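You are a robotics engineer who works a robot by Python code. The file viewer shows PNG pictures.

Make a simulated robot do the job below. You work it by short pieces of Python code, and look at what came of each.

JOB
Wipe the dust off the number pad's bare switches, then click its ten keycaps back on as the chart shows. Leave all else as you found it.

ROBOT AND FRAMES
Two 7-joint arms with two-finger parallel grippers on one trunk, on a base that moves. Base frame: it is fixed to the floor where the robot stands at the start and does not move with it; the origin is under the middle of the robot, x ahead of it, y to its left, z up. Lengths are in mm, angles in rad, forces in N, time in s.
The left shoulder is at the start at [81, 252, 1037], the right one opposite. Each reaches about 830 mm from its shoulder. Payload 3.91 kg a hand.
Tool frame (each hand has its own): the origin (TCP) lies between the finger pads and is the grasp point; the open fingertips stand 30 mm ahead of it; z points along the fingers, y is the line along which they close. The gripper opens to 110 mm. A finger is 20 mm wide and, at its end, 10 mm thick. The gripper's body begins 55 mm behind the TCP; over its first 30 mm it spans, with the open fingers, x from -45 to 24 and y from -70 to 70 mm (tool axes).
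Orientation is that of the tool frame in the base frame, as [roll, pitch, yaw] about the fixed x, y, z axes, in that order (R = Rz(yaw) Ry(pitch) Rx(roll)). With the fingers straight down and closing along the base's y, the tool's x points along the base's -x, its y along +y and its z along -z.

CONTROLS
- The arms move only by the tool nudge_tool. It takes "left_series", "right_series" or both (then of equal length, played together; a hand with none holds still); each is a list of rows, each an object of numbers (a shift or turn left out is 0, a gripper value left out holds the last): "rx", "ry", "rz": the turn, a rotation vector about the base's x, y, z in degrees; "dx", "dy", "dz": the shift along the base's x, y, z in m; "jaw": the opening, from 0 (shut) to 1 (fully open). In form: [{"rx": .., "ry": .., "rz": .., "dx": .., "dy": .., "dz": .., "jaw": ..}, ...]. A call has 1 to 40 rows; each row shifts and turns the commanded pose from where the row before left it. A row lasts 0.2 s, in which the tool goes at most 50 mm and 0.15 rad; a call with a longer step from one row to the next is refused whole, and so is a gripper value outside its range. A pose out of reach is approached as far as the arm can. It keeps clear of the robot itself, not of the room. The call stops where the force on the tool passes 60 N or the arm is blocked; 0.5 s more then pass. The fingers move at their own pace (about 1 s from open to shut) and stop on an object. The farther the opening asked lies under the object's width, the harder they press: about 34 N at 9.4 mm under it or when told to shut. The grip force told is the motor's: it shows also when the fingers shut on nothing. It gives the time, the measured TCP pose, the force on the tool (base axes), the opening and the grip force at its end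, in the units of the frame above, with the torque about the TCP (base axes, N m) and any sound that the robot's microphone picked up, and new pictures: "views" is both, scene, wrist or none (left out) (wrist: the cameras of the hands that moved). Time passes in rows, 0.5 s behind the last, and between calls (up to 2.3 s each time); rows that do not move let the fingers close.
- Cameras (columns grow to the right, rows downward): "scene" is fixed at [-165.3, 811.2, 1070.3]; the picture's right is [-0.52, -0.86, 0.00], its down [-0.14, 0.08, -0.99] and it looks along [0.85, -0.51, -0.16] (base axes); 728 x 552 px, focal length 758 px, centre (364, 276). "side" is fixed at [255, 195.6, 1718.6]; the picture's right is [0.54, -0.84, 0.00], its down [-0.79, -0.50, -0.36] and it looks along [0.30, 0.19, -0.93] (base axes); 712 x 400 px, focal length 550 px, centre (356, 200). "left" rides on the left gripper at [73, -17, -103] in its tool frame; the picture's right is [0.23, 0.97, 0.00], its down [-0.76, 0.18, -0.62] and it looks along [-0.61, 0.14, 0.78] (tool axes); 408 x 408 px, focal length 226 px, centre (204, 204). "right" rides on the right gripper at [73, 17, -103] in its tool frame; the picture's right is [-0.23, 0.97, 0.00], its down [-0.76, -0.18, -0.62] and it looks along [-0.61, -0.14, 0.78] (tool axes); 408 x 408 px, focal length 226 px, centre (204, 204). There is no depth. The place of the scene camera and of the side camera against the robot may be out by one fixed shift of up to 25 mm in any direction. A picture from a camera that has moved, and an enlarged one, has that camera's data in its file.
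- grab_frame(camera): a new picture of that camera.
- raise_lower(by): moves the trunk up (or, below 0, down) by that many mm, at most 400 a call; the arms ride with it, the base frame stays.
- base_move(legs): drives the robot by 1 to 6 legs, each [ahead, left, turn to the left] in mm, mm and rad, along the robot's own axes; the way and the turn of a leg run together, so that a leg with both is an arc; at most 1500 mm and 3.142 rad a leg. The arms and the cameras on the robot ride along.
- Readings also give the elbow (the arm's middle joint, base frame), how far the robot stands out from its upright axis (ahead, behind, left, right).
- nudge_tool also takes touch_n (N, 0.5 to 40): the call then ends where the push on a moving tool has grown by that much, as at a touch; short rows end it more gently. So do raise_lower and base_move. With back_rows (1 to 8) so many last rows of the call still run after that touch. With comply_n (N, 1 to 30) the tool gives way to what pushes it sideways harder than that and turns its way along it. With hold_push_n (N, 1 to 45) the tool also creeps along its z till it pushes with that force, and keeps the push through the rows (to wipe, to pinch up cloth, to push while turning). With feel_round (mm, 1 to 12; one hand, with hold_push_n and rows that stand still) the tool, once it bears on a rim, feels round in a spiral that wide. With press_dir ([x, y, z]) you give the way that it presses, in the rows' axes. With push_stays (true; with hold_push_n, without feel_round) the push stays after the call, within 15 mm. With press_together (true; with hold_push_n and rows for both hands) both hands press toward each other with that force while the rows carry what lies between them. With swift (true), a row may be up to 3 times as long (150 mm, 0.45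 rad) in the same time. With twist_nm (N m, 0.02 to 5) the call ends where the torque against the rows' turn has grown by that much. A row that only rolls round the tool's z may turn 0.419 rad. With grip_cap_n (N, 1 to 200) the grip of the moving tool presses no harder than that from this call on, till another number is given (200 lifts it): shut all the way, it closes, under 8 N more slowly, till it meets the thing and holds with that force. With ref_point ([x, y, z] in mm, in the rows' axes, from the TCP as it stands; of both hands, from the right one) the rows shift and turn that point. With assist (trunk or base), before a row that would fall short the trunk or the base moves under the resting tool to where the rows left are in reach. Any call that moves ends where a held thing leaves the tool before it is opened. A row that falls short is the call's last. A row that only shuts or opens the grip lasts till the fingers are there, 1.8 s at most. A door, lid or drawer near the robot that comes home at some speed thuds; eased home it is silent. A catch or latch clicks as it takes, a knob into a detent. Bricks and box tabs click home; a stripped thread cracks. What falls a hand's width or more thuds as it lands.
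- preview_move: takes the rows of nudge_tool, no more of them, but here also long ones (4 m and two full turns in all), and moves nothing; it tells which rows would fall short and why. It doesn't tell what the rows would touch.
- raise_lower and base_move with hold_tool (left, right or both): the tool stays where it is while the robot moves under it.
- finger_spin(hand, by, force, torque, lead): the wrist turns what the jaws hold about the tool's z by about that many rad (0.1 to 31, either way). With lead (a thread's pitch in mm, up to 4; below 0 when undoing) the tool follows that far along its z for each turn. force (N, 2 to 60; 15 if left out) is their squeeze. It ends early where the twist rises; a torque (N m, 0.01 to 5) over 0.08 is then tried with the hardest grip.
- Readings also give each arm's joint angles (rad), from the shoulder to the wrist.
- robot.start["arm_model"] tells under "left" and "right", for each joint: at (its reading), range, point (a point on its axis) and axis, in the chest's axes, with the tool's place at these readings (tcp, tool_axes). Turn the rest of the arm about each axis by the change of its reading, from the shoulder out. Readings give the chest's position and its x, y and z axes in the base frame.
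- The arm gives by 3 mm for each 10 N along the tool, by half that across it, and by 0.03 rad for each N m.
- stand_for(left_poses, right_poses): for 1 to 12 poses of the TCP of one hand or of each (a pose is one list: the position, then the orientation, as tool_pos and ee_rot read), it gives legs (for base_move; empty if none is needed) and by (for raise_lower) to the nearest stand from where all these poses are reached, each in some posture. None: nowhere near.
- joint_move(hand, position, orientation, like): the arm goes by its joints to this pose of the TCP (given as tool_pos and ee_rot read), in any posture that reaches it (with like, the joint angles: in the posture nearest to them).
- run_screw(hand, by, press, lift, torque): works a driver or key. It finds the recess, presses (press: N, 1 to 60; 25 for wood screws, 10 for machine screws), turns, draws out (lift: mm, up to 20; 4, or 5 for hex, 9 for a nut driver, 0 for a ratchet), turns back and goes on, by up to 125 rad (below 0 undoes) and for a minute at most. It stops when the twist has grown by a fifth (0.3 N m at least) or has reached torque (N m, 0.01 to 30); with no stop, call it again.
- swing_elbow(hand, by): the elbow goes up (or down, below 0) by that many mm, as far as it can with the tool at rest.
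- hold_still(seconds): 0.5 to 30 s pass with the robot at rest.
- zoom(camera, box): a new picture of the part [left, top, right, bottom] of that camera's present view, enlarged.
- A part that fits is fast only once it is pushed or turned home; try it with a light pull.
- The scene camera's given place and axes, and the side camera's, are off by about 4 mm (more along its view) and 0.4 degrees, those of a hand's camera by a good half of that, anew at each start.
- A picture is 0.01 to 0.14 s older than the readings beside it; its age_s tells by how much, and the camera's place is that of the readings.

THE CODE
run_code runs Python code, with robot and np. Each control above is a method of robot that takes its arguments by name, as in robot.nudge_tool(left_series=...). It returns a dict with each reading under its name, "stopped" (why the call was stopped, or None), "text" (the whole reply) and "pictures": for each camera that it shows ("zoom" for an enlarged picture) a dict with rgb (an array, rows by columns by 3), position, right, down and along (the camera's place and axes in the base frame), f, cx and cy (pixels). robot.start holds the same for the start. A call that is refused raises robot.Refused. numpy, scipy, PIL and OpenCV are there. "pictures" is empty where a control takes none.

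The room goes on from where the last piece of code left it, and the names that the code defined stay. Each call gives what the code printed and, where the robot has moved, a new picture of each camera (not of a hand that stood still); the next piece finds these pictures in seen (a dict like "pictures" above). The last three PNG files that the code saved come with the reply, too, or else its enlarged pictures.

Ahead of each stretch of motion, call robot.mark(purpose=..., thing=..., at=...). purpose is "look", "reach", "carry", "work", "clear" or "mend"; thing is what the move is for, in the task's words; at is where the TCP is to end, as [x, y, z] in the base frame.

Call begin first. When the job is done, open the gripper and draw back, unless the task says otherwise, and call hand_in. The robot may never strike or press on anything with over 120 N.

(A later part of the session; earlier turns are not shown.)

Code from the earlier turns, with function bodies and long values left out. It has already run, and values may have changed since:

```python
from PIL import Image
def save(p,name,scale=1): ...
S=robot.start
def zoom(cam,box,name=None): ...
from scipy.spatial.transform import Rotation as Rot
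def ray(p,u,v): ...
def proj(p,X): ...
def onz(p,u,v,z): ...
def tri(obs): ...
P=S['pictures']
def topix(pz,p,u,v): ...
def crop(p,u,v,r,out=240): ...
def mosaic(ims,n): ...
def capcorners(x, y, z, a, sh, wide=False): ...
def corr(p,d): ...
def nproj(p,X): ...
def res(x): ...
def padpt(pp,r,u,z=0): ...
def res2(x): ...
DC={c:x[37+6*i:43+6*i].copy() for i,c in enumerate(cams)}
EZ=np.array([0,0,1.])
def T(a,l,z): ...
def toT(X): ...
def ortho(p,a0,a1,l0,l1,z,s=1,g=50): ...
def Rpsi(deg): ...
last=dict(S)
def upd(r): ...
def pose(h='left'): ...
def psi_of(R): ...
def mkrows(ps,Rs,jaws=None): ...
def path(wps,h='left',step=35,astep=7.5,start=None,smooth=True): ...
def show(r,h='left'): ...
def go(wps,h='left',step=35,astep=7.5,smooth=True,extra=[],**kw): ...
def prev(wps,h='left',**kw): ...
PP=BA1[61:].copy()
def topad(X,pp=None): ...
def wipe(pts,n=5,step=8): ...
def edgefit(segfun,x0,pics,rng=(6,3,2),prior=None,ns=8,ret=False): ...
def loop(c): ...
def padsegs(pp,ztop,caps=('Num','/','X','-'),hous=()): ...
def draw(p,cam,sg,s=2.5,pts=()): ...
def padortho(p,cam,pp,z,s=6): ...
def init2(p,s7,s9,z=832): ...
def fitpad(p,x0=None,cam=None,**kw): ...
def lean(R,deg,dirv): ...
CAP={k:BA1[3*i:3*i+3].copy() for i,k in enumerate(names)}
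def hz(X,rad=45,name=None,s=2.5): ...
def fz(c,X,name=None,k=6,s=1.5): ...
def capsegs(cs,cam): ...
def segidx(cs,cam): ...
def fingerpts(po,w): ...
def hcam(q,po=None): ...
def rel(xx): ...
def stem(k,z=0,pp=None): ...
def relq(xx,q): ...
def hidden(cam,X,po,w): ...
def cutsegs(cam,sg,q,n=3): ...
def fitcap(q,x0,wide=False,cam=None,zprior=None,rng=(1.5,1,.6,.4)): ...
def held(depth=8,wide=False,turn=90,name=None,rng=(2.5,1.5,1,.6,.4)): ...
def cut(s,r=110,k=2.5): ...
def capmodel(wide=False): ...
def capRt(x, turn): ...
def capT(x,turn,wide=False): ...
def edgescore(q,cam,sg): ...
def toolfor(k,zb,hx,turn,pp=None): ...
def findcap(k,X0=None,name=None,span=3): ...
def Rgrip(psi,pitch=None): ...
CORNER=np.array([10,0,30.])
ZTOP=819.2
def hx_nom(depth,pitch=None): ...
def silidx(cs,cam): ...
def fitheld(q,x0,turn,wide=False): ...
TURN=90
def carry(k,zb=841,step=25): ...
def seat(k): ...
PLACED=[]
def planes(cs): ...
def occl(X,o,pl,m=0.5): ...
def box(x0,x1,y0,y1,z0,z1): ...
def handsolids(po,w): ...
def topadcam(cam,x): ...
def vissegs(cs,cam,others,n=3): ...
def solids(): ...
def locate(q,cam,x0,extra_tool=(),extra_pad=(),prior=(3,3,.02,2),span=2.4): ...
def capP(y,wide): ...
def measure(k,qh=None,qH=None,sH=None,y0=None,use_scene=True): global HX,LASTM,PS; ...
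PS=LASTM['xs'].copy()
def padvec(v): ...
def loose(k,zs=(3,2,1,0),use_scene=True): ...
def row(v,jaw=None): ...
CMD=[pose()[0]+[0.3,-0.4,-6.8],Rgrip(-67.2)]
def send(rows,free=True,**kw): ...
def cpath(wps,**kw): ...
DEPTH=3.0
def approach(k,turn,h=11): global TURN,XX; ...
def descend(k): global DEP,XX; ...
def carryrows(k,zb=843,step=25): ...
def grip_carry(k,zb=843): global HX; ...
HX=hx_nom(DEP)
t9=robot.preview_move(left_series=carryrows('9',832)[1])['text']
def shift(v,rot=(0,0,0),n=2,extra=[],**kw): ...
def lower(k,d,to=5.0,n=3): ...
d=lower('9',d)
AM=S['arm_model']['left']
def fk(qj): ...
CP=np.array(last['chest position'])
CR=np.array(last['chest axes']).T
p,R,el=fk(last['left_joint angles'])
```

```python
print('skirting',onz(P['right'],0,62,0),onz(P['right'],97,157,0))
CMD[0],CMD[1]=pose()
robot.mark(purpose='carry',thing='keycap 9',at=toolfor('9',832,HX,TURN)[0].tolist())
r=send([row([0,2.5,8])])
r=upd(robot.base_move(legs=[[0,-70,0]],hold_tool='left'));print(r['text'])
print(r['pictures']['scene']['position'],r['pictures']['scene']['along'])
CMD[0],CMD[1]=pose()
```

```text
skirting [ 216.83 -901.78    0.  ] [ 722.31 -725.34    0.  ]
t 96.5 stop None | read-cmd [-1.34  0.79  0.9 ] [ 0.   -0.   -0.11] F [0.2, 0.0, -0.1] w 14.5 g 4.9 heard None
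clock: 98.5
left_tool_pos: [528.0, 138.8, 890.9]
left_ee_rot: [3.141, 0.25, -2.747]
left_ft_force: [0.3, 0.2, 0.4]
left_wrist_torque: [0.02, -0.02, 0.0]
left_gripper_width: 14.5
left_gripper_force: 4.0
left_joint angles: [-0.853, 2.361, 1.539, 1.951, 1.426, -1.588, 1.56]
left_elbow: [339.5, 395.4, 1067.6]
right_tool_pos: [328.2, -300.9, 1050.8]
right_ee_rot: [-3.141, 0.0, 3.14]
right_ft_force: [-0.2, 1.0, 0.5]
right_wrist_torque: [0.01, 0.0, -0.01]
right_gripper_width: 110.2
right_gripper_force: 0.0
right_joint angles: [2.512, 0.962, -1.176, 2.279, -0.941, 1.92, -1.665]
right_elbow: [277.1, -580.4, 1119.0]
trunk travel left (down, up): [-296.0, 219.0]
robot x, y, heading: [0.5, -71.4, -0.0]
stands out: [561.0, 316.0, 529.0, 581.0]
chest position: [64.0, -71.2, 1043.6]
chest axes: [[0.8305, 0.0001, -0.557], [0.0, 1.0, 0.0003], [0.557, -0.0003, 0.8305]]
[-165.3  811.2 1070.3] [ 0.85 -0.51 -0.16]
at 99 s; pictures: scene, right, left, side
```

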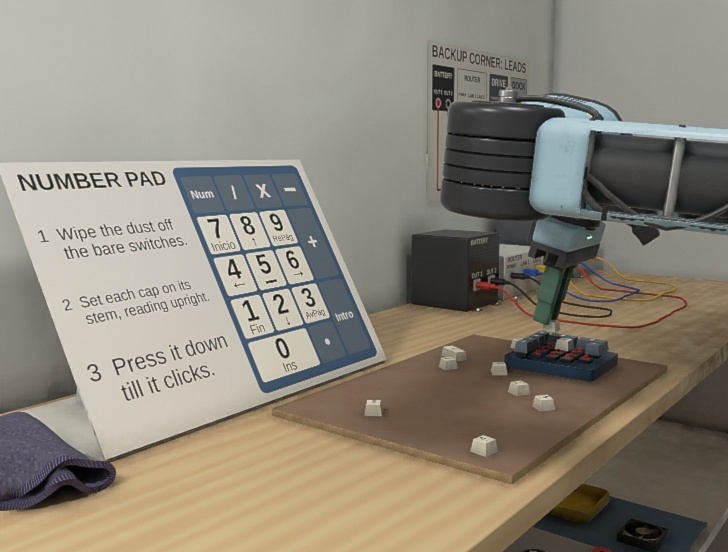

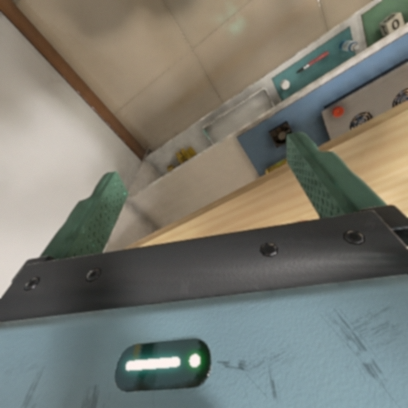

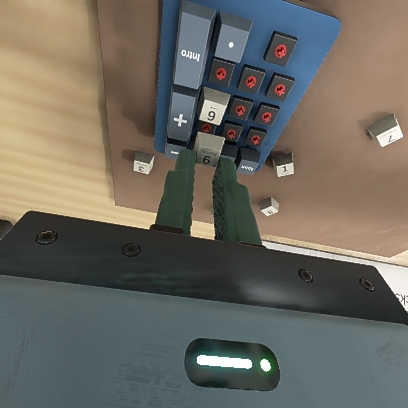

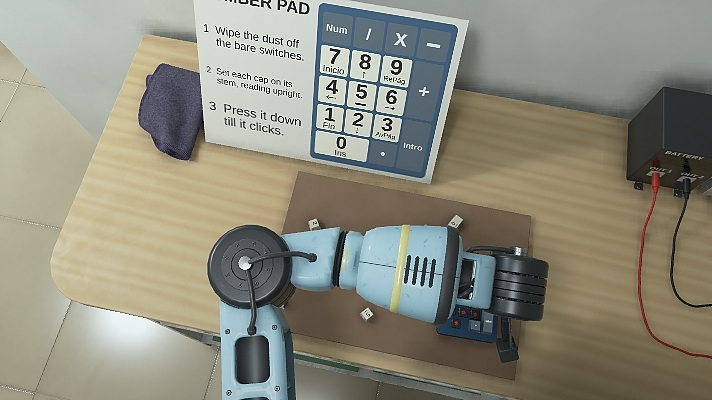

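```python
_fitheld=fitheld
def fitheld(q,x0,turn,wide=False): return _fitheld(q,hx_nom(DEP),turn,wide)
_send=send
def send(rows,free=True,**kw):
    r=_send(rows,free,**kw)
    for k_,v in r.items():
        if 'reach' in k_: print('!!',k_,v);r['stopped']='reach';CMD[0],CMD[1]=pose()
    return r
d=measure('9')
if np.linalg.norm(d[:2])<5: d=lower('9',d,to=5.5,n=4)
```

```text
9: off(up,left,z) [-1.65  2.24 22.09] tilt/yaw [ 1.   -0.84  1.06] | hand only [-2.24  1.93 22.17 -0.04  3.79  0.15] | errs 0.047 0.038 0.031
   pad hand [503.66 147.28  -0.22] 22.53 scene [501.41 147.42   0.19] 22.77 HX [12.35  0.03 38.55  0.07 18.12 -0.08] corner vs seat [-2.08  1.9  31.03]
t 99.8 stop None | read-cmd [-1.3   2.07  0.19] [-0.02  0.05  0.2 ] F [-0.4, -0.3, -0.2] w 14.5 g 4.4 heard None
9: off(up,left,z) [-0.02 -0.14  5.67] tilt/yaw [-0.19 -0.25 -1.52] | hand only [ 0.53 -0.23  6.41  0.37 -0.66 -1.86] | errs 0.058 0.045 0.018
   pad hand [502.46 149.19  -0.31] 22.66 scene [501.2  147.64   0.27] 22.83 HX [11.01 -0.03 38.32 -0.22 13.61  1.  ] corner vs seat [-0.53 -0.19 14.72]
at 100 s; pictures: scene, left, side, m.png
```

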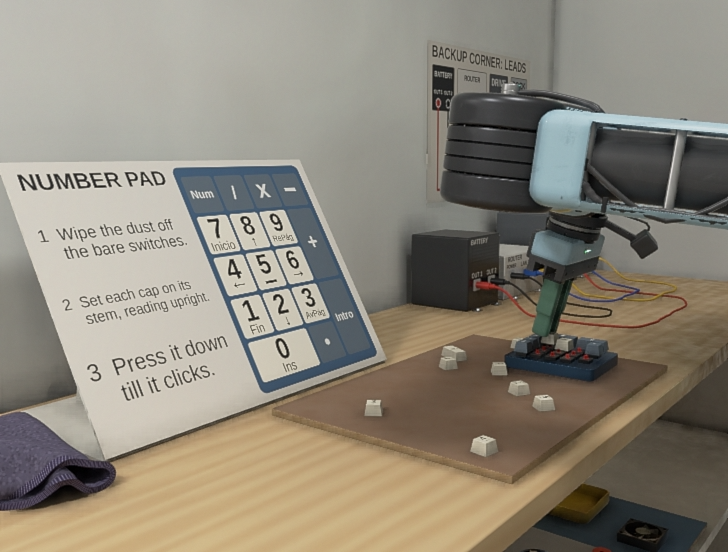

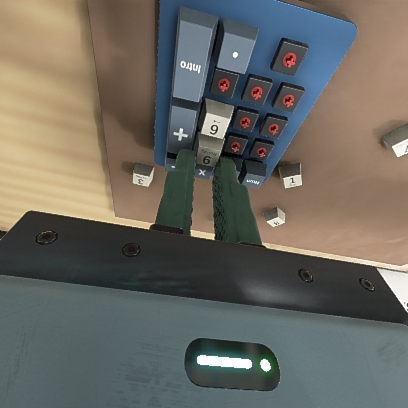

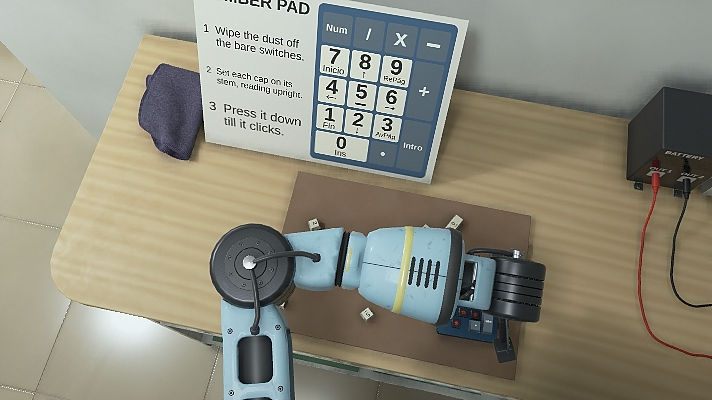

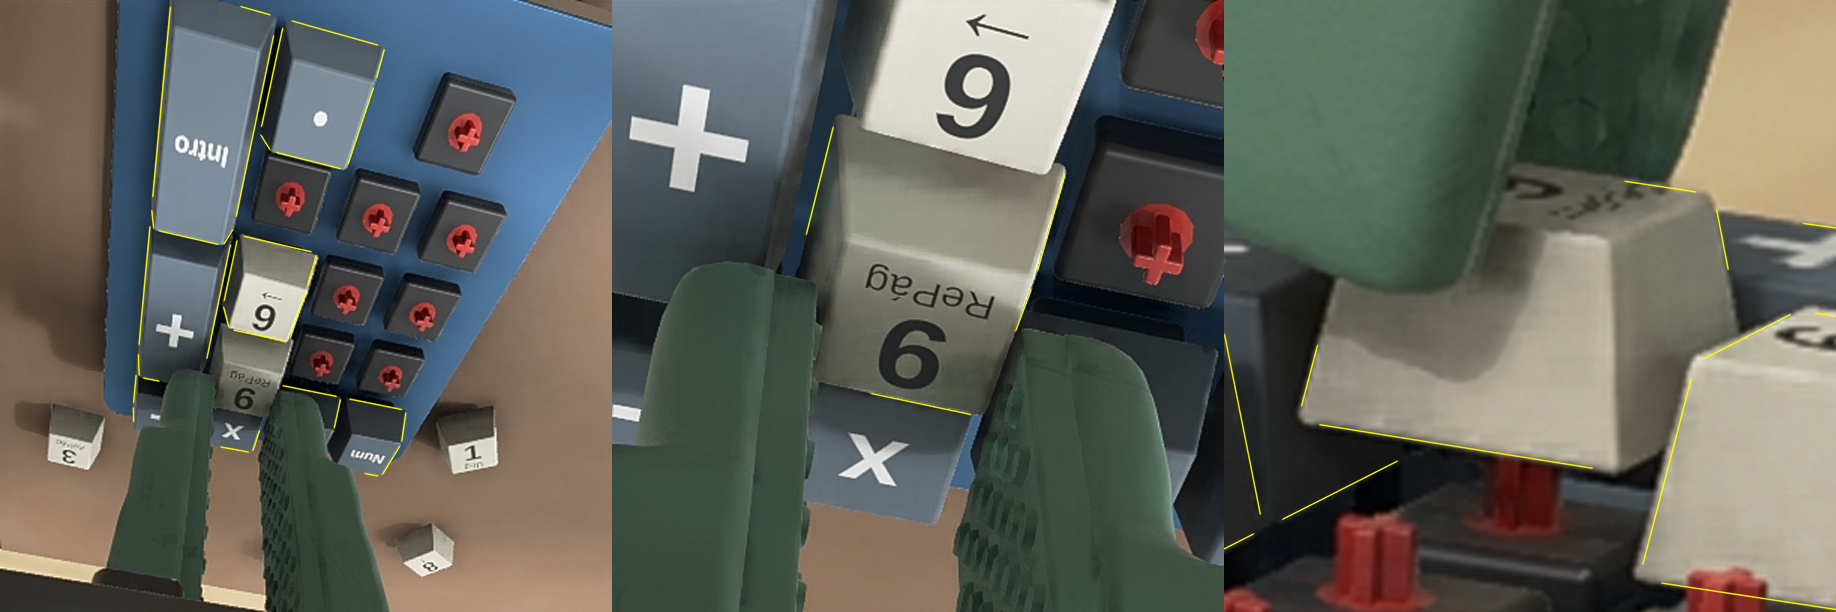

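```python
HXP=np.array([11.72,0.05,38.85,0.1,14.1,0.26])
def fitheld(q,x0,turn,wide=False): return HXP.copy(),0,None
_edgefit=edgefit
def measure(k,qh=None,qH=None,sH=None,y0=None,use_scene=True):
    global HX,LASTM
    wide=k=='0';p,R=pose();isheld=y0 is None
    if qh is None:
        qh=hz(padpt(PP,9,0,835),115);sH=fz('scene',padpt(PP,5,0,838))
        qH=hz(p+R@CORNER if isheld else stem(k,835),52 if wide else 36)
    if isheld: HX=HXP.copy();kw=dict(extra_tool=[capT(HX,TURN,wide)])
    else: y0=np.r_[seat(k),0,0,0]+y0;kw=dict(extra_pad=[capP(y0,wide)])
    xh,eh,ch,sgh=locate(qh,hcam(qh),np.r_[PP[:3],0],**kw)
    xs,es,cs_,sgs=locate(sH,corr(sH,DC['scene']),PS,prior=(.1,.1,.003,.05),span=.9,**kw)
    cH=topadcam(hcam(qH),xh);tp,tR=cH['pose']
    if isheld: y0=np.r_[tp+tR@HX[:3],Rot.from_matrix(tR@capRt(HX,TURN)).as_rotvec(degrees=True)]
    oth=handsolids(cH['pose'],qH['w'])+[v for j,v in solids().items() if j!=k];y=y0.copy()
    sig=np.array([.4,.4,.4,.4,.4,.2] if isheld else [1,1,1,1.5,1.5,3])
    for rg in((.7,.5),(.4,.3)):
        f1=vissegs(capP(y,wide),cH,oth);f2=vissegs(capP(y,wide),cs_,oth)
        V=[(c,f,q) for c,f,q in[(cH,f1,qH),(cs_,f2,sH)][:2 if use_scene else 1] if len(f(capP(y,wide)))]
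        y,e=edgefit(lambda y:[(c,f(capP(y,wide))) for c,f,q in V],y,[v[2] for v in V],rng=rg,ns=4,prior=lambda y:np.tile((y-y0)/sig/2,4))
    d=y-np.r_[seat(k),0,0,0];cv_=tp+tR@CORNER-seat(k)
    print(f'{k}: off(up,left,z)',d[:3],'tilt/yaw',d[3:],'| start',(y0-np.r_[seat(k),0,0,0]),'| errs %.3f %.3f %.3f'%(eh,es,e))
    print('   pad hand',xh[[0,1,3]],'%.2f'%np.degrees(xh[2]),'scene',xs[[0,1,3]],'%.2f'%np.degrees(xs[2]),'corner vs seat',cv_)
    cs=capP(y,wide);u,v=proj(cs_,cs.mean(0))*4
    a=draw(qh,ch,sgh,1.5);b=draw(qH,cH,f1(cs),1.5);c=draw(sH,cs_,np.concatenate([sgs,f2(cs)]),4)
    u=int(np.clip(u,306,c.shape[1]-306));v=int(np.clip(v,306,c.shape[0]-306))
    Image.fromarray(np.hstack([a,b,c[v-306:v+306,u-306:u+306]])).resize((1377,459),Image.LANCZOS).save('m.png')
    LASTM=dict(d=d,xh=xh,xs=xs,corner=cv_);return d
def setdown(k,d):
    dz=max(12.5-LASTM['corner'][2],2.0-d[2])
    shift([-d[0]*.8,-d[1]*.8,dz],rot=(0,0,-d[5] if abs(d[5])>.4 else 0),n=2,touch_n=4);return measure(k)
d=measure('9');d=setdown('9',d)
```

```text
9: off(up,left,z) [-0.03 -0.11  5.67] tilt/yaw [-0.17 -0.23 -1.24] | start [-0.01 -0.13  5.71 -0.04 -0.17 -1.16] | errs 0.060 0.050 0.016
   pad hand [502.46 149.18  -0.3 ] 22.65 scene [501.37 147.47   0.21] 22.82 corner vs seat [-0.53 -0.18 14.71]
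t 100.5 stop None | read-cmd [-0.35  2.03  1.06] [ 0.01 -0.01 -0.12] F [-0.2, -0.3, 0.2] w 14.5 g 4.0 heard None
9: off(up,left,z) [0.54 0.09 3.13] tilt/yaw [-0.36 -0.17 -0.17] | start [ 0.53  0.09  3.19 -0.03 -0.22 -0.16] | errs 0.051 0.050 0.015
   pad hand [502.7  149.37   0.92] 22.62 scene [501.36 147.48   0.21] 22.83 corner vs seat [ 0.    0.03 12.19]
at 100 s; pictures: scene, side, m.png
```

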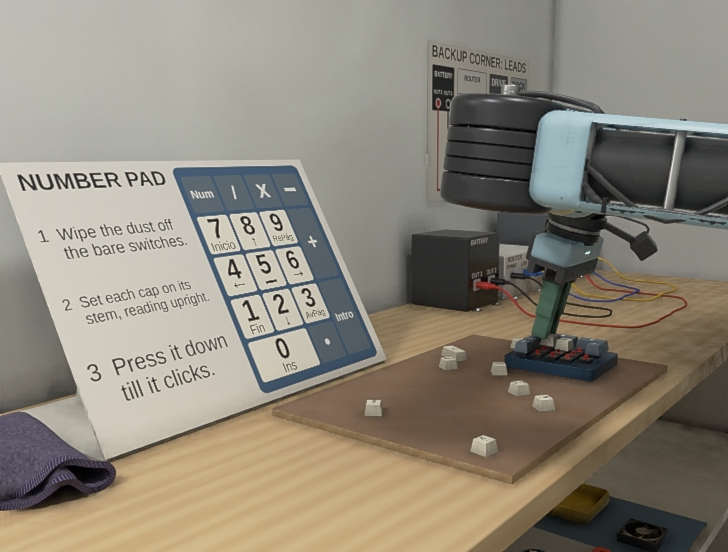

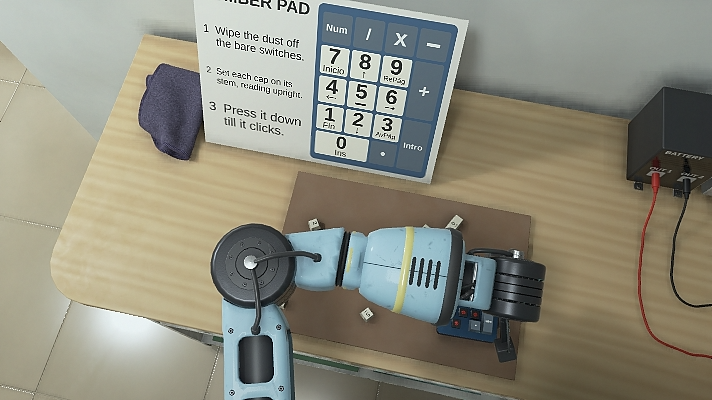

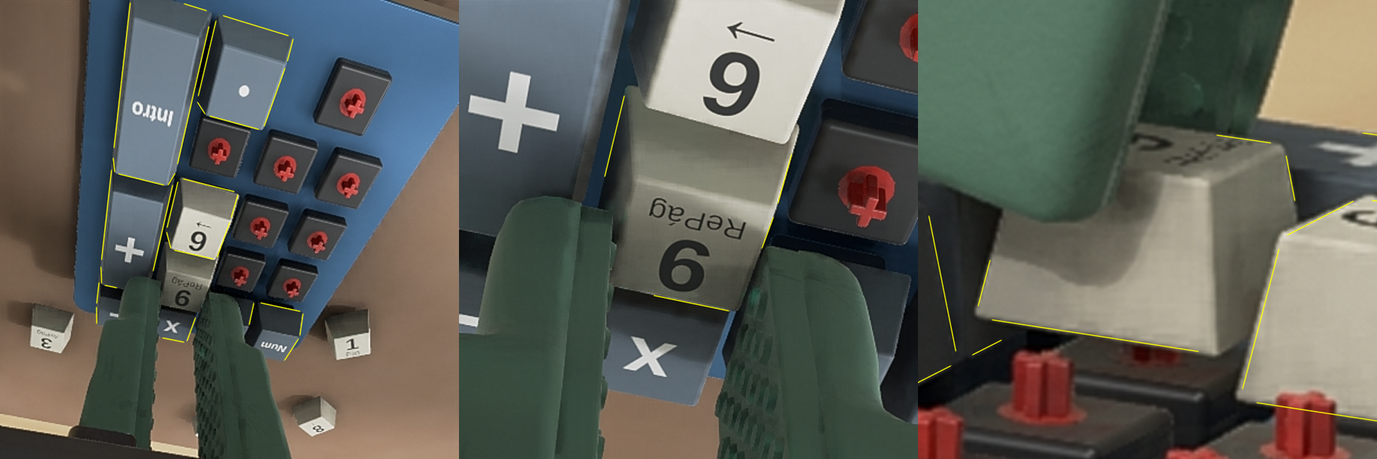

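```python
def release(k,use_scene=True):
    c=LASTM['corner'];robot.mark(purpose='work',thing='keycap '+k,at=(pose()[0]+padvec([-c[0],-c[1],12-c[2]])).tolist())
    send([{'jaw':18/110},row([0,0,0]),row([-c[0]*.7,-c[1]*.7,16-c[2]])])
    return loose(k,use_scene=use_scene)
def press(k,over=7.2,use_scene=True):
    c=LASTM['corner'];tot=c[2]-12.04+over
    assert c[2]>14.2
    r=send([{'jaw':1/110}]+[row([0,0,-tot/5])]*5,free=False,touch_n=20)
    d=loose(k,use_scene=use_scene)
    if r.get('heard') and abs(d[2])<.6: PLACED.append(k)
    print('PLACED',PLACED);return d
def okrest(d): return np.linalg.norm(d[:2])<.8 and d[2]<1.9 and np.linalg.norm(d[3:5])<4 and abs(d[5])<5
d=release('9')
if okrest(d): d=press('9')
```

```text
t 101.5 stop None | read-cmd [-0.27  1.24  0.09] [-0.11 -0.06 -0.12] F [1.2, 0.1, 0.3] w 18.3 g 0.1 heard None
9: off(up,left,z) [ 0.12 -0.12  1.3 ] tilt/yaw [-0.67  0.01 -0.21] | start [0.3 0.  1.2 0.  0.  0. ] | errs 0.052 0.038 0.014
   pad hand [502.9  149.22   0.42] 22.67 scene [501.37 147.48   0.21] 22.81 corner vs seat [-0.26 -0.12 15.79]
t 103.2 stop None | read-cmd [-0.    1.73  7.12] [-0.01 -0.2  -0.03] F [-1.4, 1.2, 14.0] w 0.2 g 24.7 heard snap
9: off(up,left,z) [ 0.01 -0.07  0.16] tilt/yaw [-0.67 -0.23  0.08] | start [0.  0.  0.3 0.  0.  0. ] | errs 0.051 0.036 0.010
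   pad hand [503.22 149.92   0.33] 22.59 scene [501.36 147.49   0.2 ] 22.81 corner vs seat [-0.21  0.05 11.97]
PLACED ['6', '9']
at 103 s; pictures: scene, left, side, m.png
```

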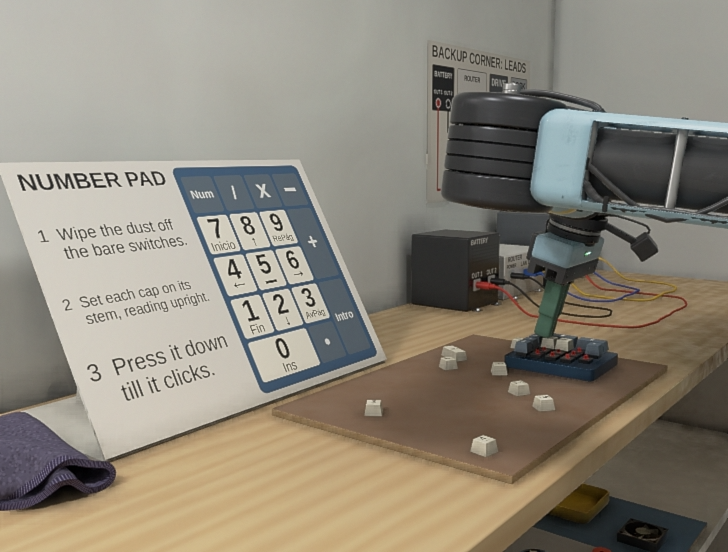

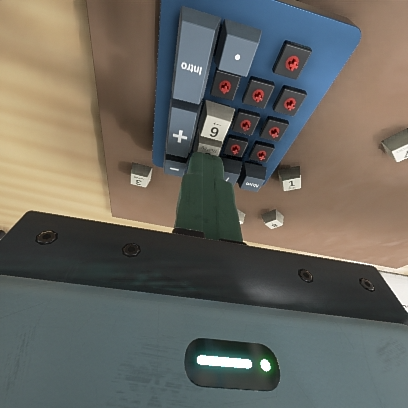

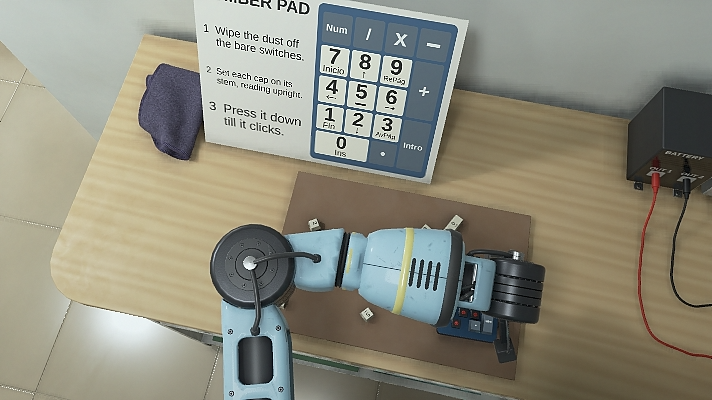

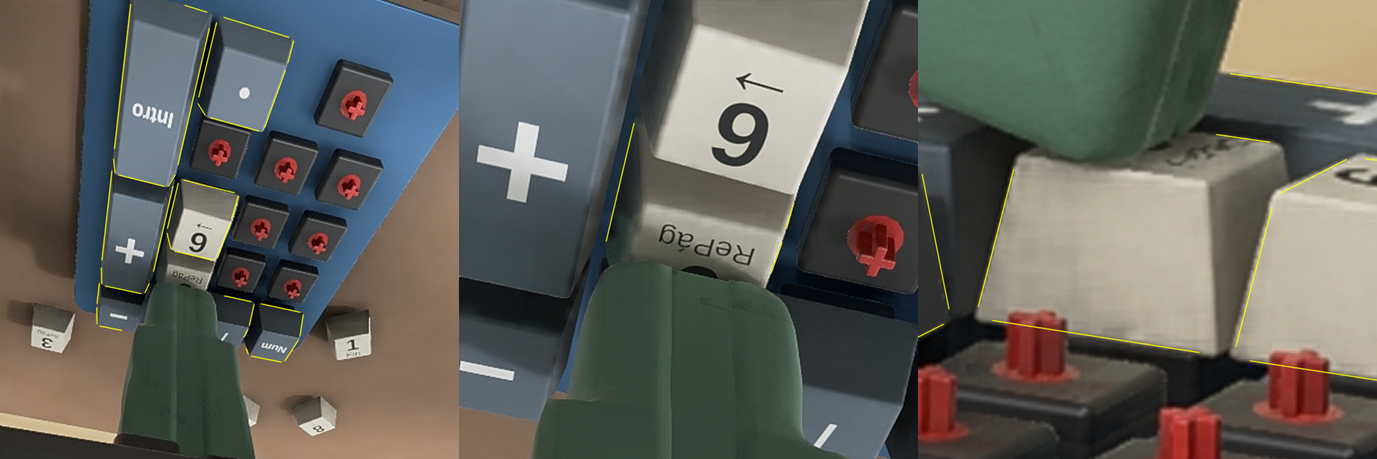

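```python
PP[:3]=[503.0,148.8,np.radians(22.63)]
def grip_carry(k,zb=843):
    global HX,HXP
    p,R=pose();x0=np.r_[R.T@(XX[:3]-p),0,0,0];x0[1]=0.03
    x0[3:]=Rot.from_matrix(R.T@Rot.from_euler('z',XX[3]).as_matrix()@capRt(np.zeros(6),TURN).T).as_rotvec(degrees=True)
    r=send([{'jaw':(14.2-.33*(5.9-DEP))/110}])
    h,e,im=_fitheld(hz(pose()[0]+pose()[1]@CORNER,52 if k=='0' else 36),x0,TURN,k=='0');print('pre',x0,'held',h)
    Image.fromarray(im).save('a.png')
    HXP=x0.copy();HXP[[0,2]]=(x0[[0,2]]+h[[0,2]])/2;HXP[5]=h[5];HX=HXP.copy()
    if not(2.5<r['left_gripper_force']<9) or np.abs(h-x0)[:3].max()>1: return None
    tgt,rows=carryrows(k,zb);robot.mark(purpose='carry',thing='keycap '+k,at=(tgt-[0,0,zb-832]).tolist())
    r=send(rows)
    if r['stopped'] is None: return measure(k)
def fetch(k,turn):
    r=approach(k,turn)
    if r['stopped']: return
    descend(k)
    if not 1.9<DEP<4.3: return
    return grip_carry(k)
d=fetch('3',0);print(last['left_joint angles'])
```

```text
t 104.7 stop None | read-cmd [0.65 0.38 0.67] [-0.05 -0.12 -0.13] F [1.1, 0.6, -0.5] w 0.2 g 24.5 heard None
cap 3 [605.71 117.75 809.33] head 18.20 err 0.061
t 105.5 stop None | read-cmd [ 0.72 -0.45  3.94] [-0.06 -0.21 -0.17] F [0.6, -0.5, 3.8] w 0.2 g 24.9 heard None
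cap 3 [607.39 117.84 808.23] head 18.32 err 0.039
corner off (along finger width, closing) [ 1.58 -0.37] depth -1.53
[-0.88, 2.541, 1.428, 1.604, 1.412, -1.422, 1.34]
at 106 s; pictures: scene, left, side, a.png
```

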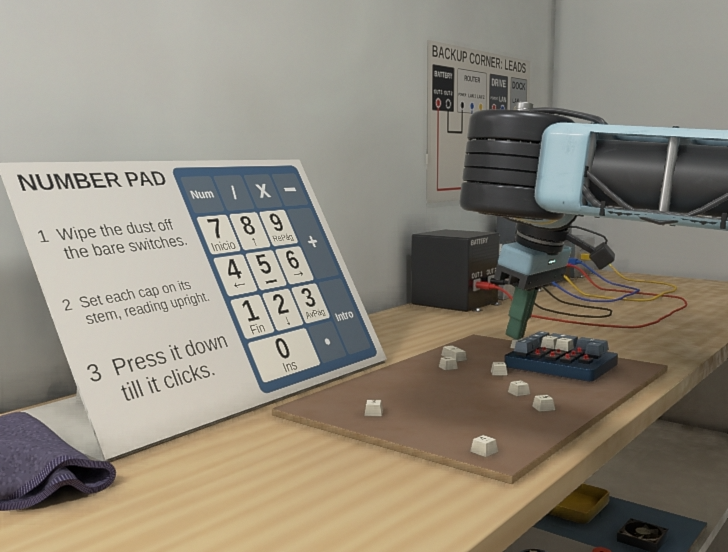

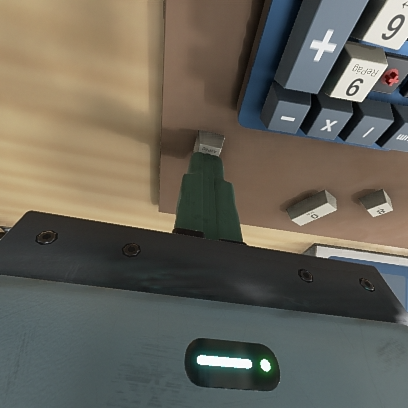

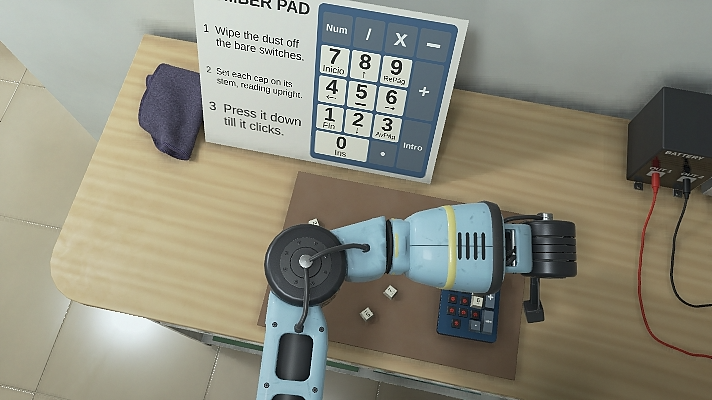

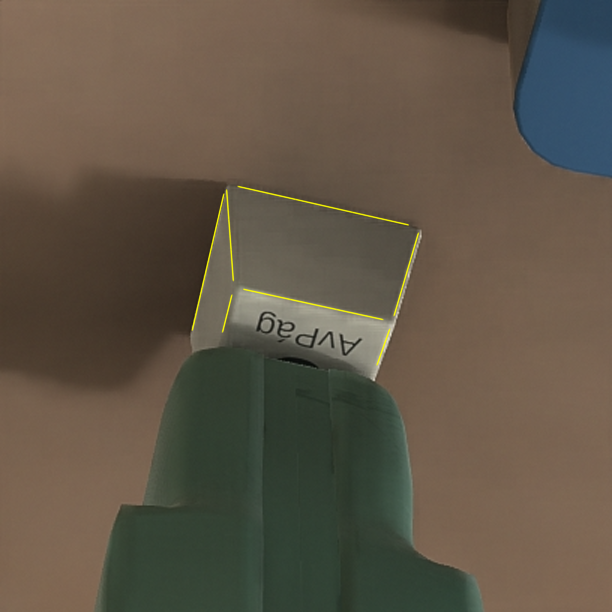

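```python
def approach(k,turn,h=11):
    global TURN,XX
    TURN=turn;c=CAP[k];R=Rgrip(np.degrees(c[2])-turn)
    g=np.array([c[0]+.9,c[1]+1.2,ZTOP-DEPTH])-R@CORNER
    robot.mark(purpose='reach',thing='keycap '+k,at=g.tolist())
    p=CMD[0];d=g-p;d[2]=0;d/=np.linalg.norm(d)
    W=[(np.r_[p[:2],889],None,None),(np.r_[(p+d*12)[:2],893],None,23),(np.r_[(g-d*4)[:2],884],R,23),(g+[0,0,h],None,23)]
    rows=cpath(W,step=26);t=robot.preview_move(left_series=rows+[{'dz':-h/1000}])['text']
    assert 'every row' in t,t
    r=send(rows)
    assert r['left_gripper_width']>21
    if r['stopped'] is None: XX,q=findcap(k,[c[0]+.9,c[1]+1.2,c[2]],'a.png')
    return r
robot.mark(purpose='mend',thing='keycap 3',at=(pose()[0]-[0,0,3.5]).tolist())
send([row([0,0,7]),row([0,0,1]),{'jaw':23/110}])
XX,q=findcap('3',[606.3,117.8,CAP['3'][2]],'b.png')
descend('3')
if 1.9<DEP<4.3: d=grip_carry('3')
print(last['left_joint angles'])
```

```text
t 106.4 stop None | read-cmd [-0.36  1.06 -0.94] [-0.03 -0.03 -0.17] F [-0.2, 1.0, 0.3] w 23.1 g 0.1 heard None
cap 3 [605.43 118.41 808.75] head 18.20 err 0.043
t 107.3 stop None | read-cmd [-0.16  0.09  0.01] [0.06 0.12 0.36] F [-0.5, 0.5, -1.0] w 23.1 g 0.0 heard None
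cap 3 [606.21 117.94 808.24] head 17.87 err 0.051
corner off (along finger width, closing) [0.77 0.05] depth 1.76
[-0.878, 2.541, 1.421, 1.604, 1.414, -1.419, 1.349]
at 107 s; pictures: scene, left, side, b.png, a.png
```

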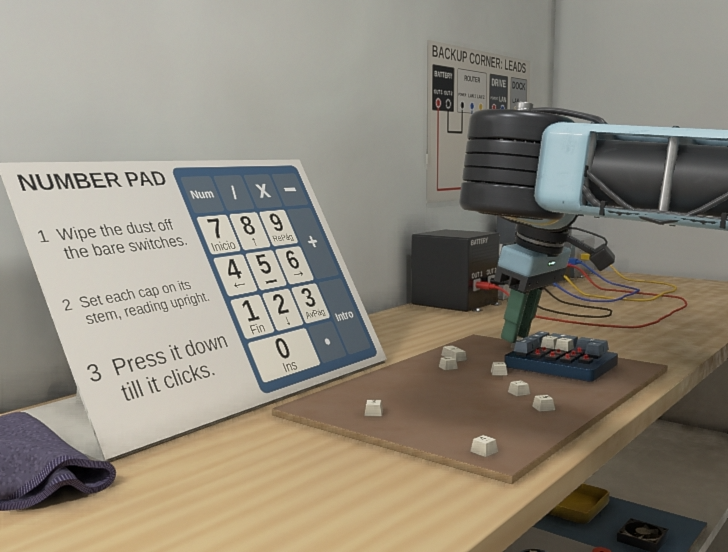

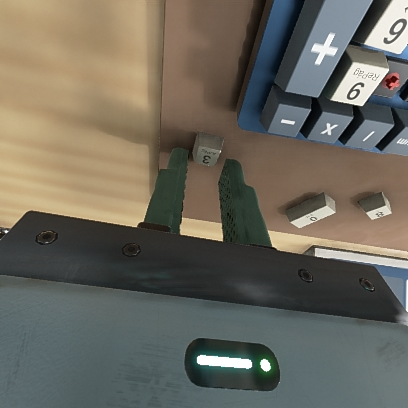

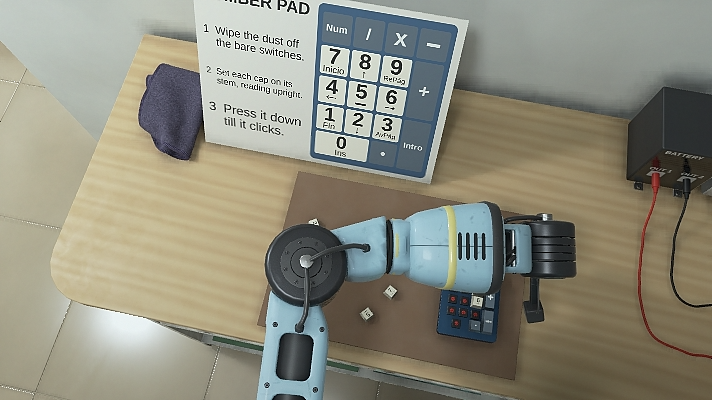

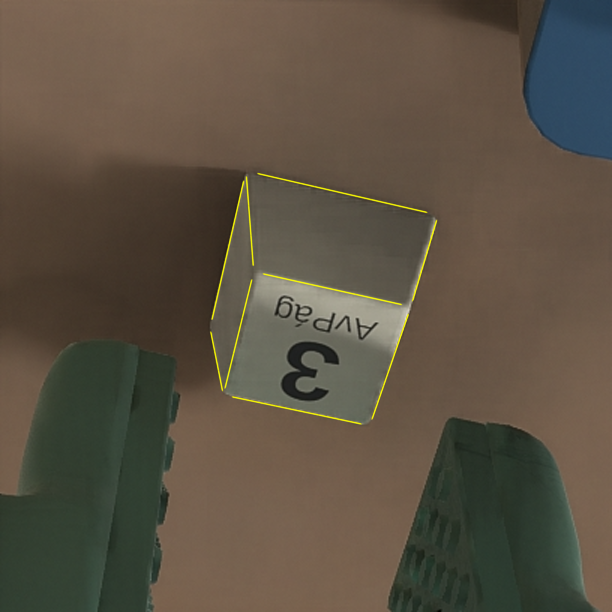

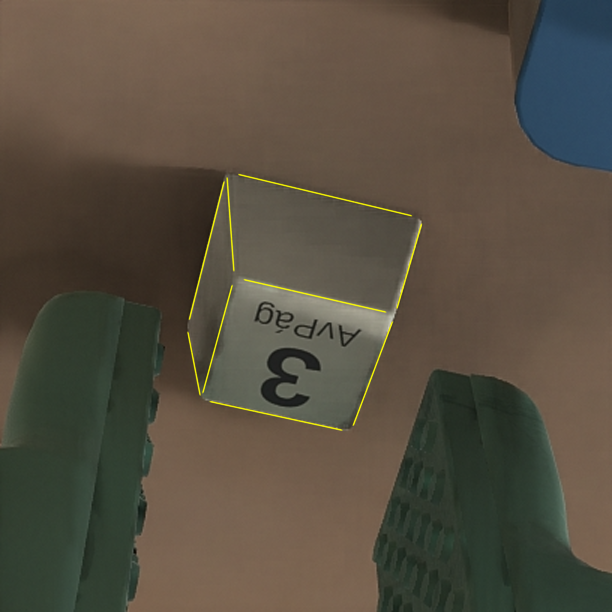

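```python
def tweak(k,dz):
    global XX,DEP
    send([row([0,0,dz])]);XX,q=findcap(k,XX[[0,1,3]],'b.png');p,R=pose();e=p+R@CORNER-(XX[:3]+[0,0,11.5]);DEP=-e[2]
    print('corner off',Rpsi(psi_of(R)).T[:2]@e,'depth %.2f'%DEP)
tweak('3',-0.9)
if 1.9<DEP<4.3: d=grip_carry('3')
print(last['left_joint angles'])
```

```text
t 107.7 stop None | read-cmd [-0.32 -1.63 -0.59] [0.04 0.09 0.27] F [-0.3, -0.5, 0.0] w 23.1 g 0.1 heard None
cap 3 [605.6  117.14 807.45] head 17.53 err 0.038
corner off [ 0.68 -0.95] depth 2.48
t 108.3 stop None | read-cmd [ 0.96  0.48 -0.35] [0.03 0.07 0.2 ] F [-0.7, -0.2, 0.2] w 14.4 g 5.0 heard None
pre [11.52  0.03 38.92  0.17 13.98  1.12] held [12.12 -0.07 38.7   1.8  17.27  0.61]
t 110.3 stop None | read-cmd [ 0.29  0.88 -0.52] [-0.24 -0.04 -0.23] F [-0.2, -0.3, 0.3] w 14.4 g 4.7 heard None
3: off(up,left,z) [ 0.05  1.24 14.34] tilt/yaw [-1.18  0.32 -0.23] | start [ 0.49  1.35 13.66 -0.24  0.06 -0.25] | errs 0.036 0.036 0.030
   pad hand [503.37 148.08   0.27] 22.65 scene [501.38 147.47   0.23] 22.78 corner vs seat [ 0.14  1.34 22.65]
[-0.801, 2.361, 1.468, 2.068, 1.45, -1.555, 1.688]
at 110 s; pictures: scene, left, side, b.png, a.png, m.png
```

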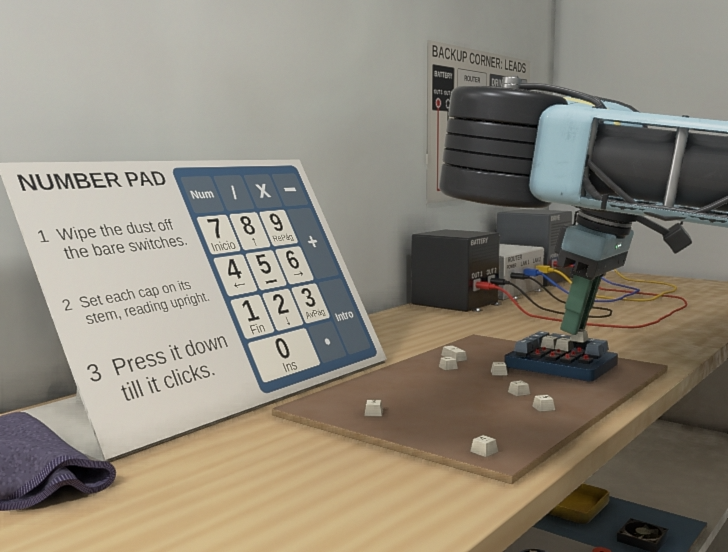

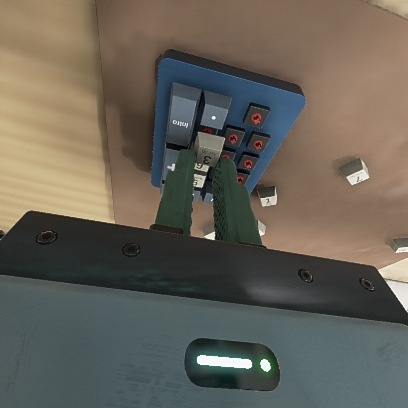

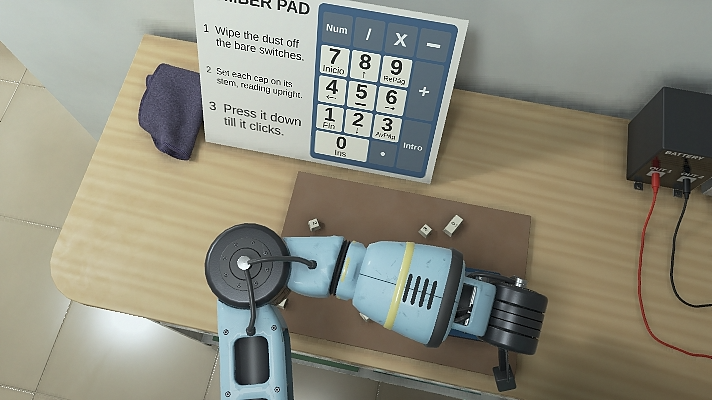

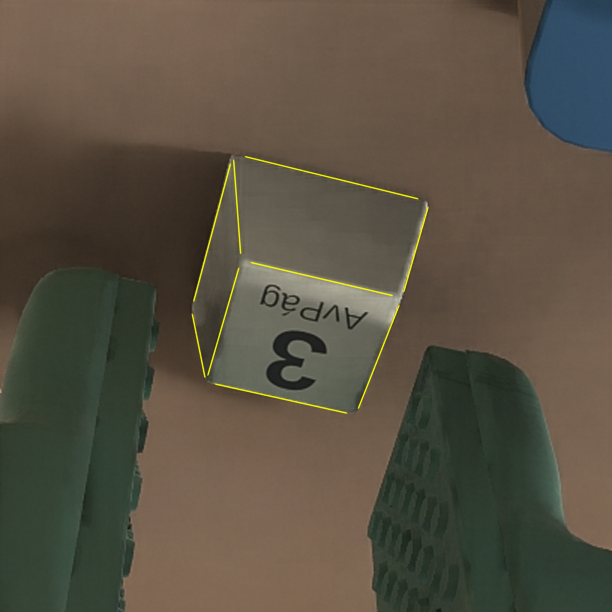

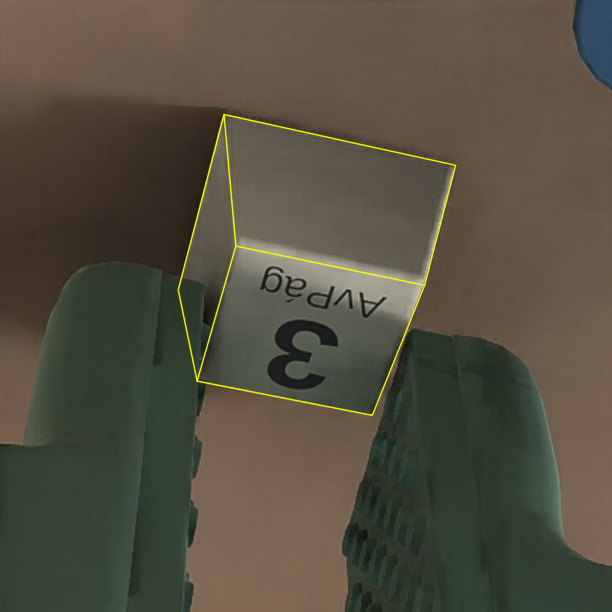

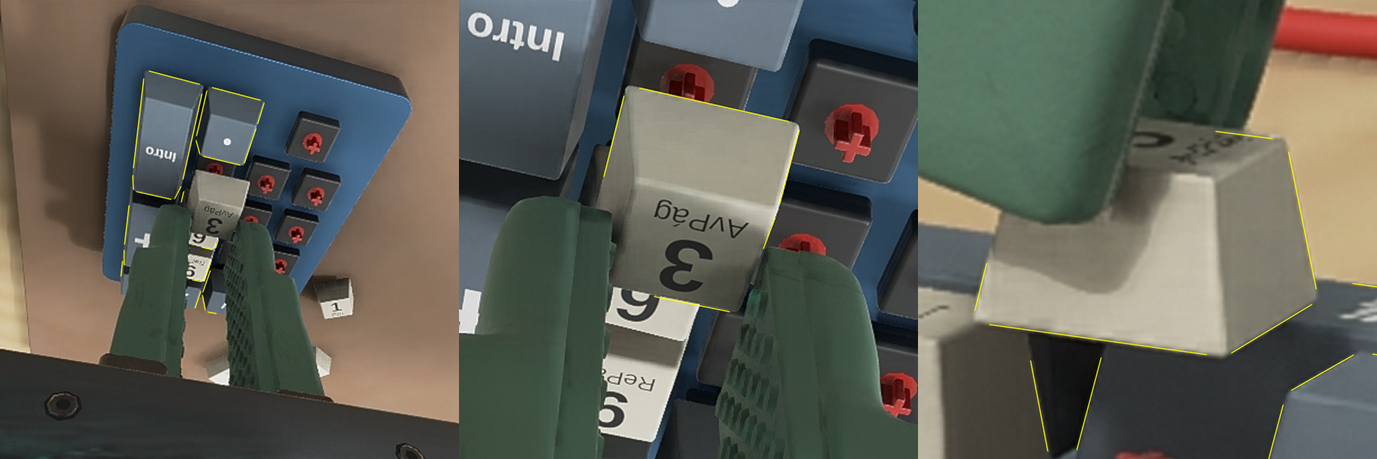

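```python
def learn(k):
    for i in range(2):
        tR=Rot.from_euler('z',LASTM['xh'][2]).as_matrix().T@pose()[1]
        HXP[:3]=CORNER+tR.T@(LASTM['d'][:3]-LASTM['corner'])
        if i==0: measure(k)
    return LASTM['d']
def place(k):
    d=learn(k)
    assert np.linalg.norm(d[:2])<4 and np.linalg.norm(d[3:5])<4 and abs(d[5])<4
    d=lower(k,d,5.2)
    assert np.linalg.norm(d[:2])<1.6
    d=setdown(k,d)
    if np.abs(d[:2]).max()>.75 or d[2]>4.9: print('check');return d
    d=release(k)
    if okrest(d): d=press(k)
    return d
d=place('3')
```

```text
3: off(up,left,z) [ 0.05  1.24 14.36] tilt/yaw [-1.2   0.29 -0.22] | start [ 0.04  1.24 14.37 -0.24  0.06 -0.25] | errs 0.035 0.036 0.023
   pad hand [503.38 148.09   0.24] 22.65 scene [501.38 147.47   0.23] 22.78 corner vs seat [ 0.13  1.33 22.68]
t 111.2 stop None | read-cmd [-0.01  1.61 -1.73] [-0.2   0.02  0.18] F [0.0, -0.6, -0.5] w 14.4 g 4.9 heard None
3: off(up,left,z) [-0.5   0.06  4.59] tilt/yaw [-1.13  0.15  0.28] | start [-0.5   0.05  4.6  -0.24  0.11  0.32] | errs 0.035 0.036 0.017
   pad hand [503.6  149.16  -0.5 ] 22.66 scene [501.38 147.48   0.22] 22.80 corner vs seat [-0.41  0.15 12.93]
t 111.8 stop None | read-cmd [-0.5   0.9  -0.67] [-0.07  0.11 -0.06] F [-0.5, 0.2, -0.3] w 14.4 g 4.7 heard None
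3: off(up,left,z) [-0.62 -0.18  4.75] tilt/yaw [-1.02  0.25  0.24] | start [-0.57 -0.17  4.72 -0.13  0.17  0.29] | errs 0.036 0.036 0.018
   pad hand [503.49 149.22  -0.42] 22.49 scene [501.39 147.48   0.22] 22.79 corner vs seat [-0.48 -0.09 13.05]
t 112.8 stop None | read-cmd [ 0.24  0.89 -0.95] [-0.01 -0.02 -0.05] F [0.5, -0.2, -0.3] w 18.2 g 0.1 heard None
3: off(up,left,z) [0.08 0.02 1.28] tilt/yaw [-0.36 -0.04  0.06] | start [0.  0.  1.2 0.  0.  0. ] | errs 0.034 0.036 0.014
   pad hand [503.55 149.28  -0.5 ] 22.50 scene [501.38 147.48   0.22] 22.81 corner vs seat [ 0.49 -0.09 15.62]
t 114.5 stop None | read-cmd [-0.62 -0.33  7.27] [-0.12 -0.31  0.14] F [-1.1, 2.4, 15.3] w 0.1 g 24.4 heard snap
3: off(up,left,z) [-0.03 -0.07  0.15] tilt/yaw [-0.59 -0.19  0.14] | start [0. 0. 0. 0. 0. 0.] | errs 0.034 0.036 0.010
   pad hand [503.26 148.74   0.29] 22.44 scene [501.37 147.48   0.21] 22.79 corner vs seat [-0.01 -0.47 12.03]
PLACED ['6', '9', '3']
at 115 s; pictures: scene, left, side, m.png
```

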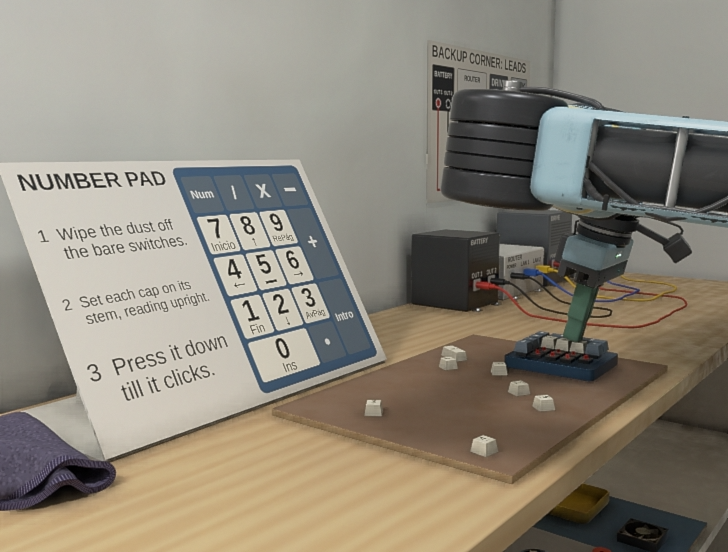

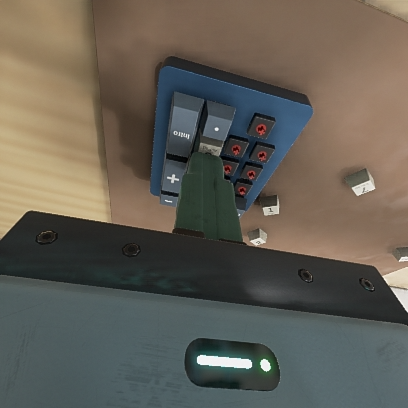

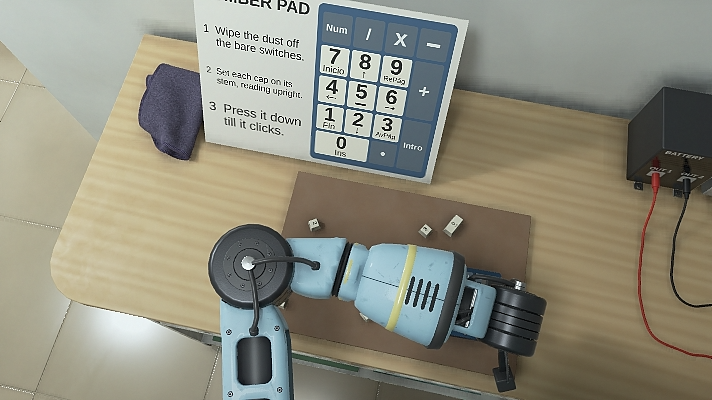

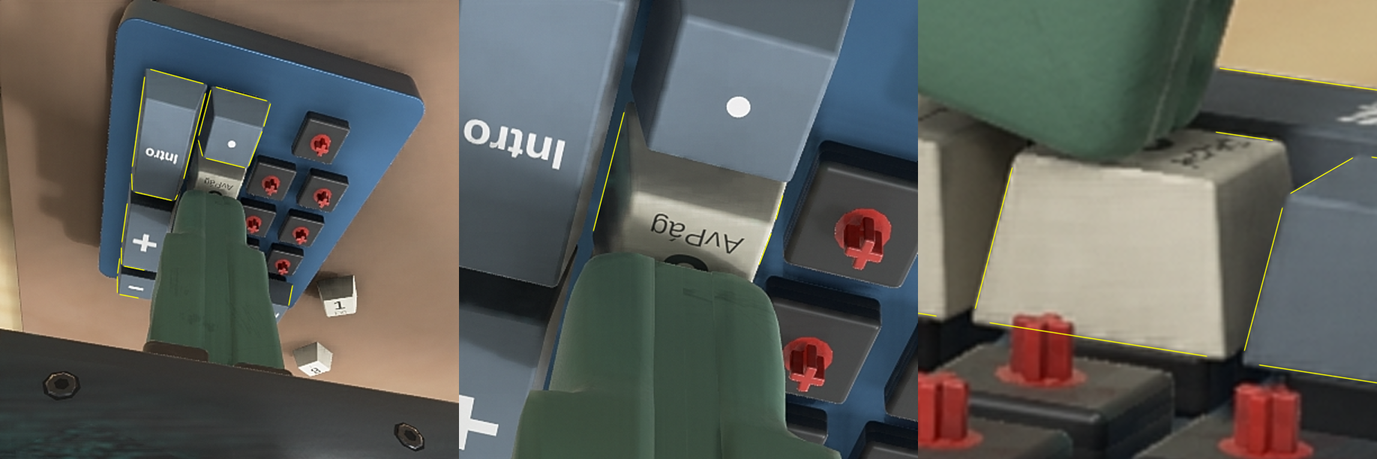

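```python
def place(k):
    d=learn(k)
    assert np.linalg.norm(d[:2])<4 and np.linalg.norm(d[3:5])<4 and abs(d[5])<4
    d=lower(k,d,d[2]-LASTM['corner'][2]+12.8,n=4)
    assert np.linalg.norm(d[:2])<1.8
    if np.abs(d[:2]).max()>.7 or d[2]>4.9: d=setdown(k,d)
    if np.abs(d[:2]).max()>.75 or d[2]>5.1: print('check');return d
    d=release(k)
    if okrest(d): d=press(k)
    return d
d=fetch('8',90)
```

```text
t 116.8 stop None | read-cmd [-0.7  -1.    0.47] [-0.16 -0.07  0.09] F [0.8, 0.0, -0.2] w 23.0 g 0.1 heard None
cap 8 [576.91 261.71 807.99] head 78.83 err 0.034
t 117.8 stop None | read-cmd [ 0.4  -1.07 -0.17] [-0.15  0.07 -0.04] F [-1.0, -0.5, 0.6] w 23.0 g 0.1 heard None
cap 8 [577.58 261.53 807.41] head 78.76 err 0.037
corner off (along finger width, closing) [-0.22 -0.12] depth 2.94
t 118.4 stop None | read-cmd [ 0.3  -0.8  -0.12] [-0.11  0.06 -0.03] F [0.7, 0.4, -0.4] w 14.3 g 4.4 heard None
pre [12.28  0.03 38.25 -0.21 13.98 -0.05] held [12.26 -0.   38.19  0.35 14.68 -0.  ]
t 121.1 stop None | read-cmd [-0.32 -0.61 -0.75] [ 0.01 -0.18  0.03] F [-0.2, 0.0, -0.6] w 14.3 g 4.9 heard None
8: off(up,left,z) [-0.04 -0.34 13.46] tilt/yaw [0.61 0.16 0.08] | start [-0.14 -0.14 13.84 -0.06 -0.17  0.06] | errs 0.020 0.037 0.035
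   pad hand [502.88 148.4   -0.15] 22.61 scene [501.35 147.46   0.24] 22.88 corner vs seat [-0.17 -0.35 22.37]
at 121 s; pictures: scene, left, side, a.png, m.png
```

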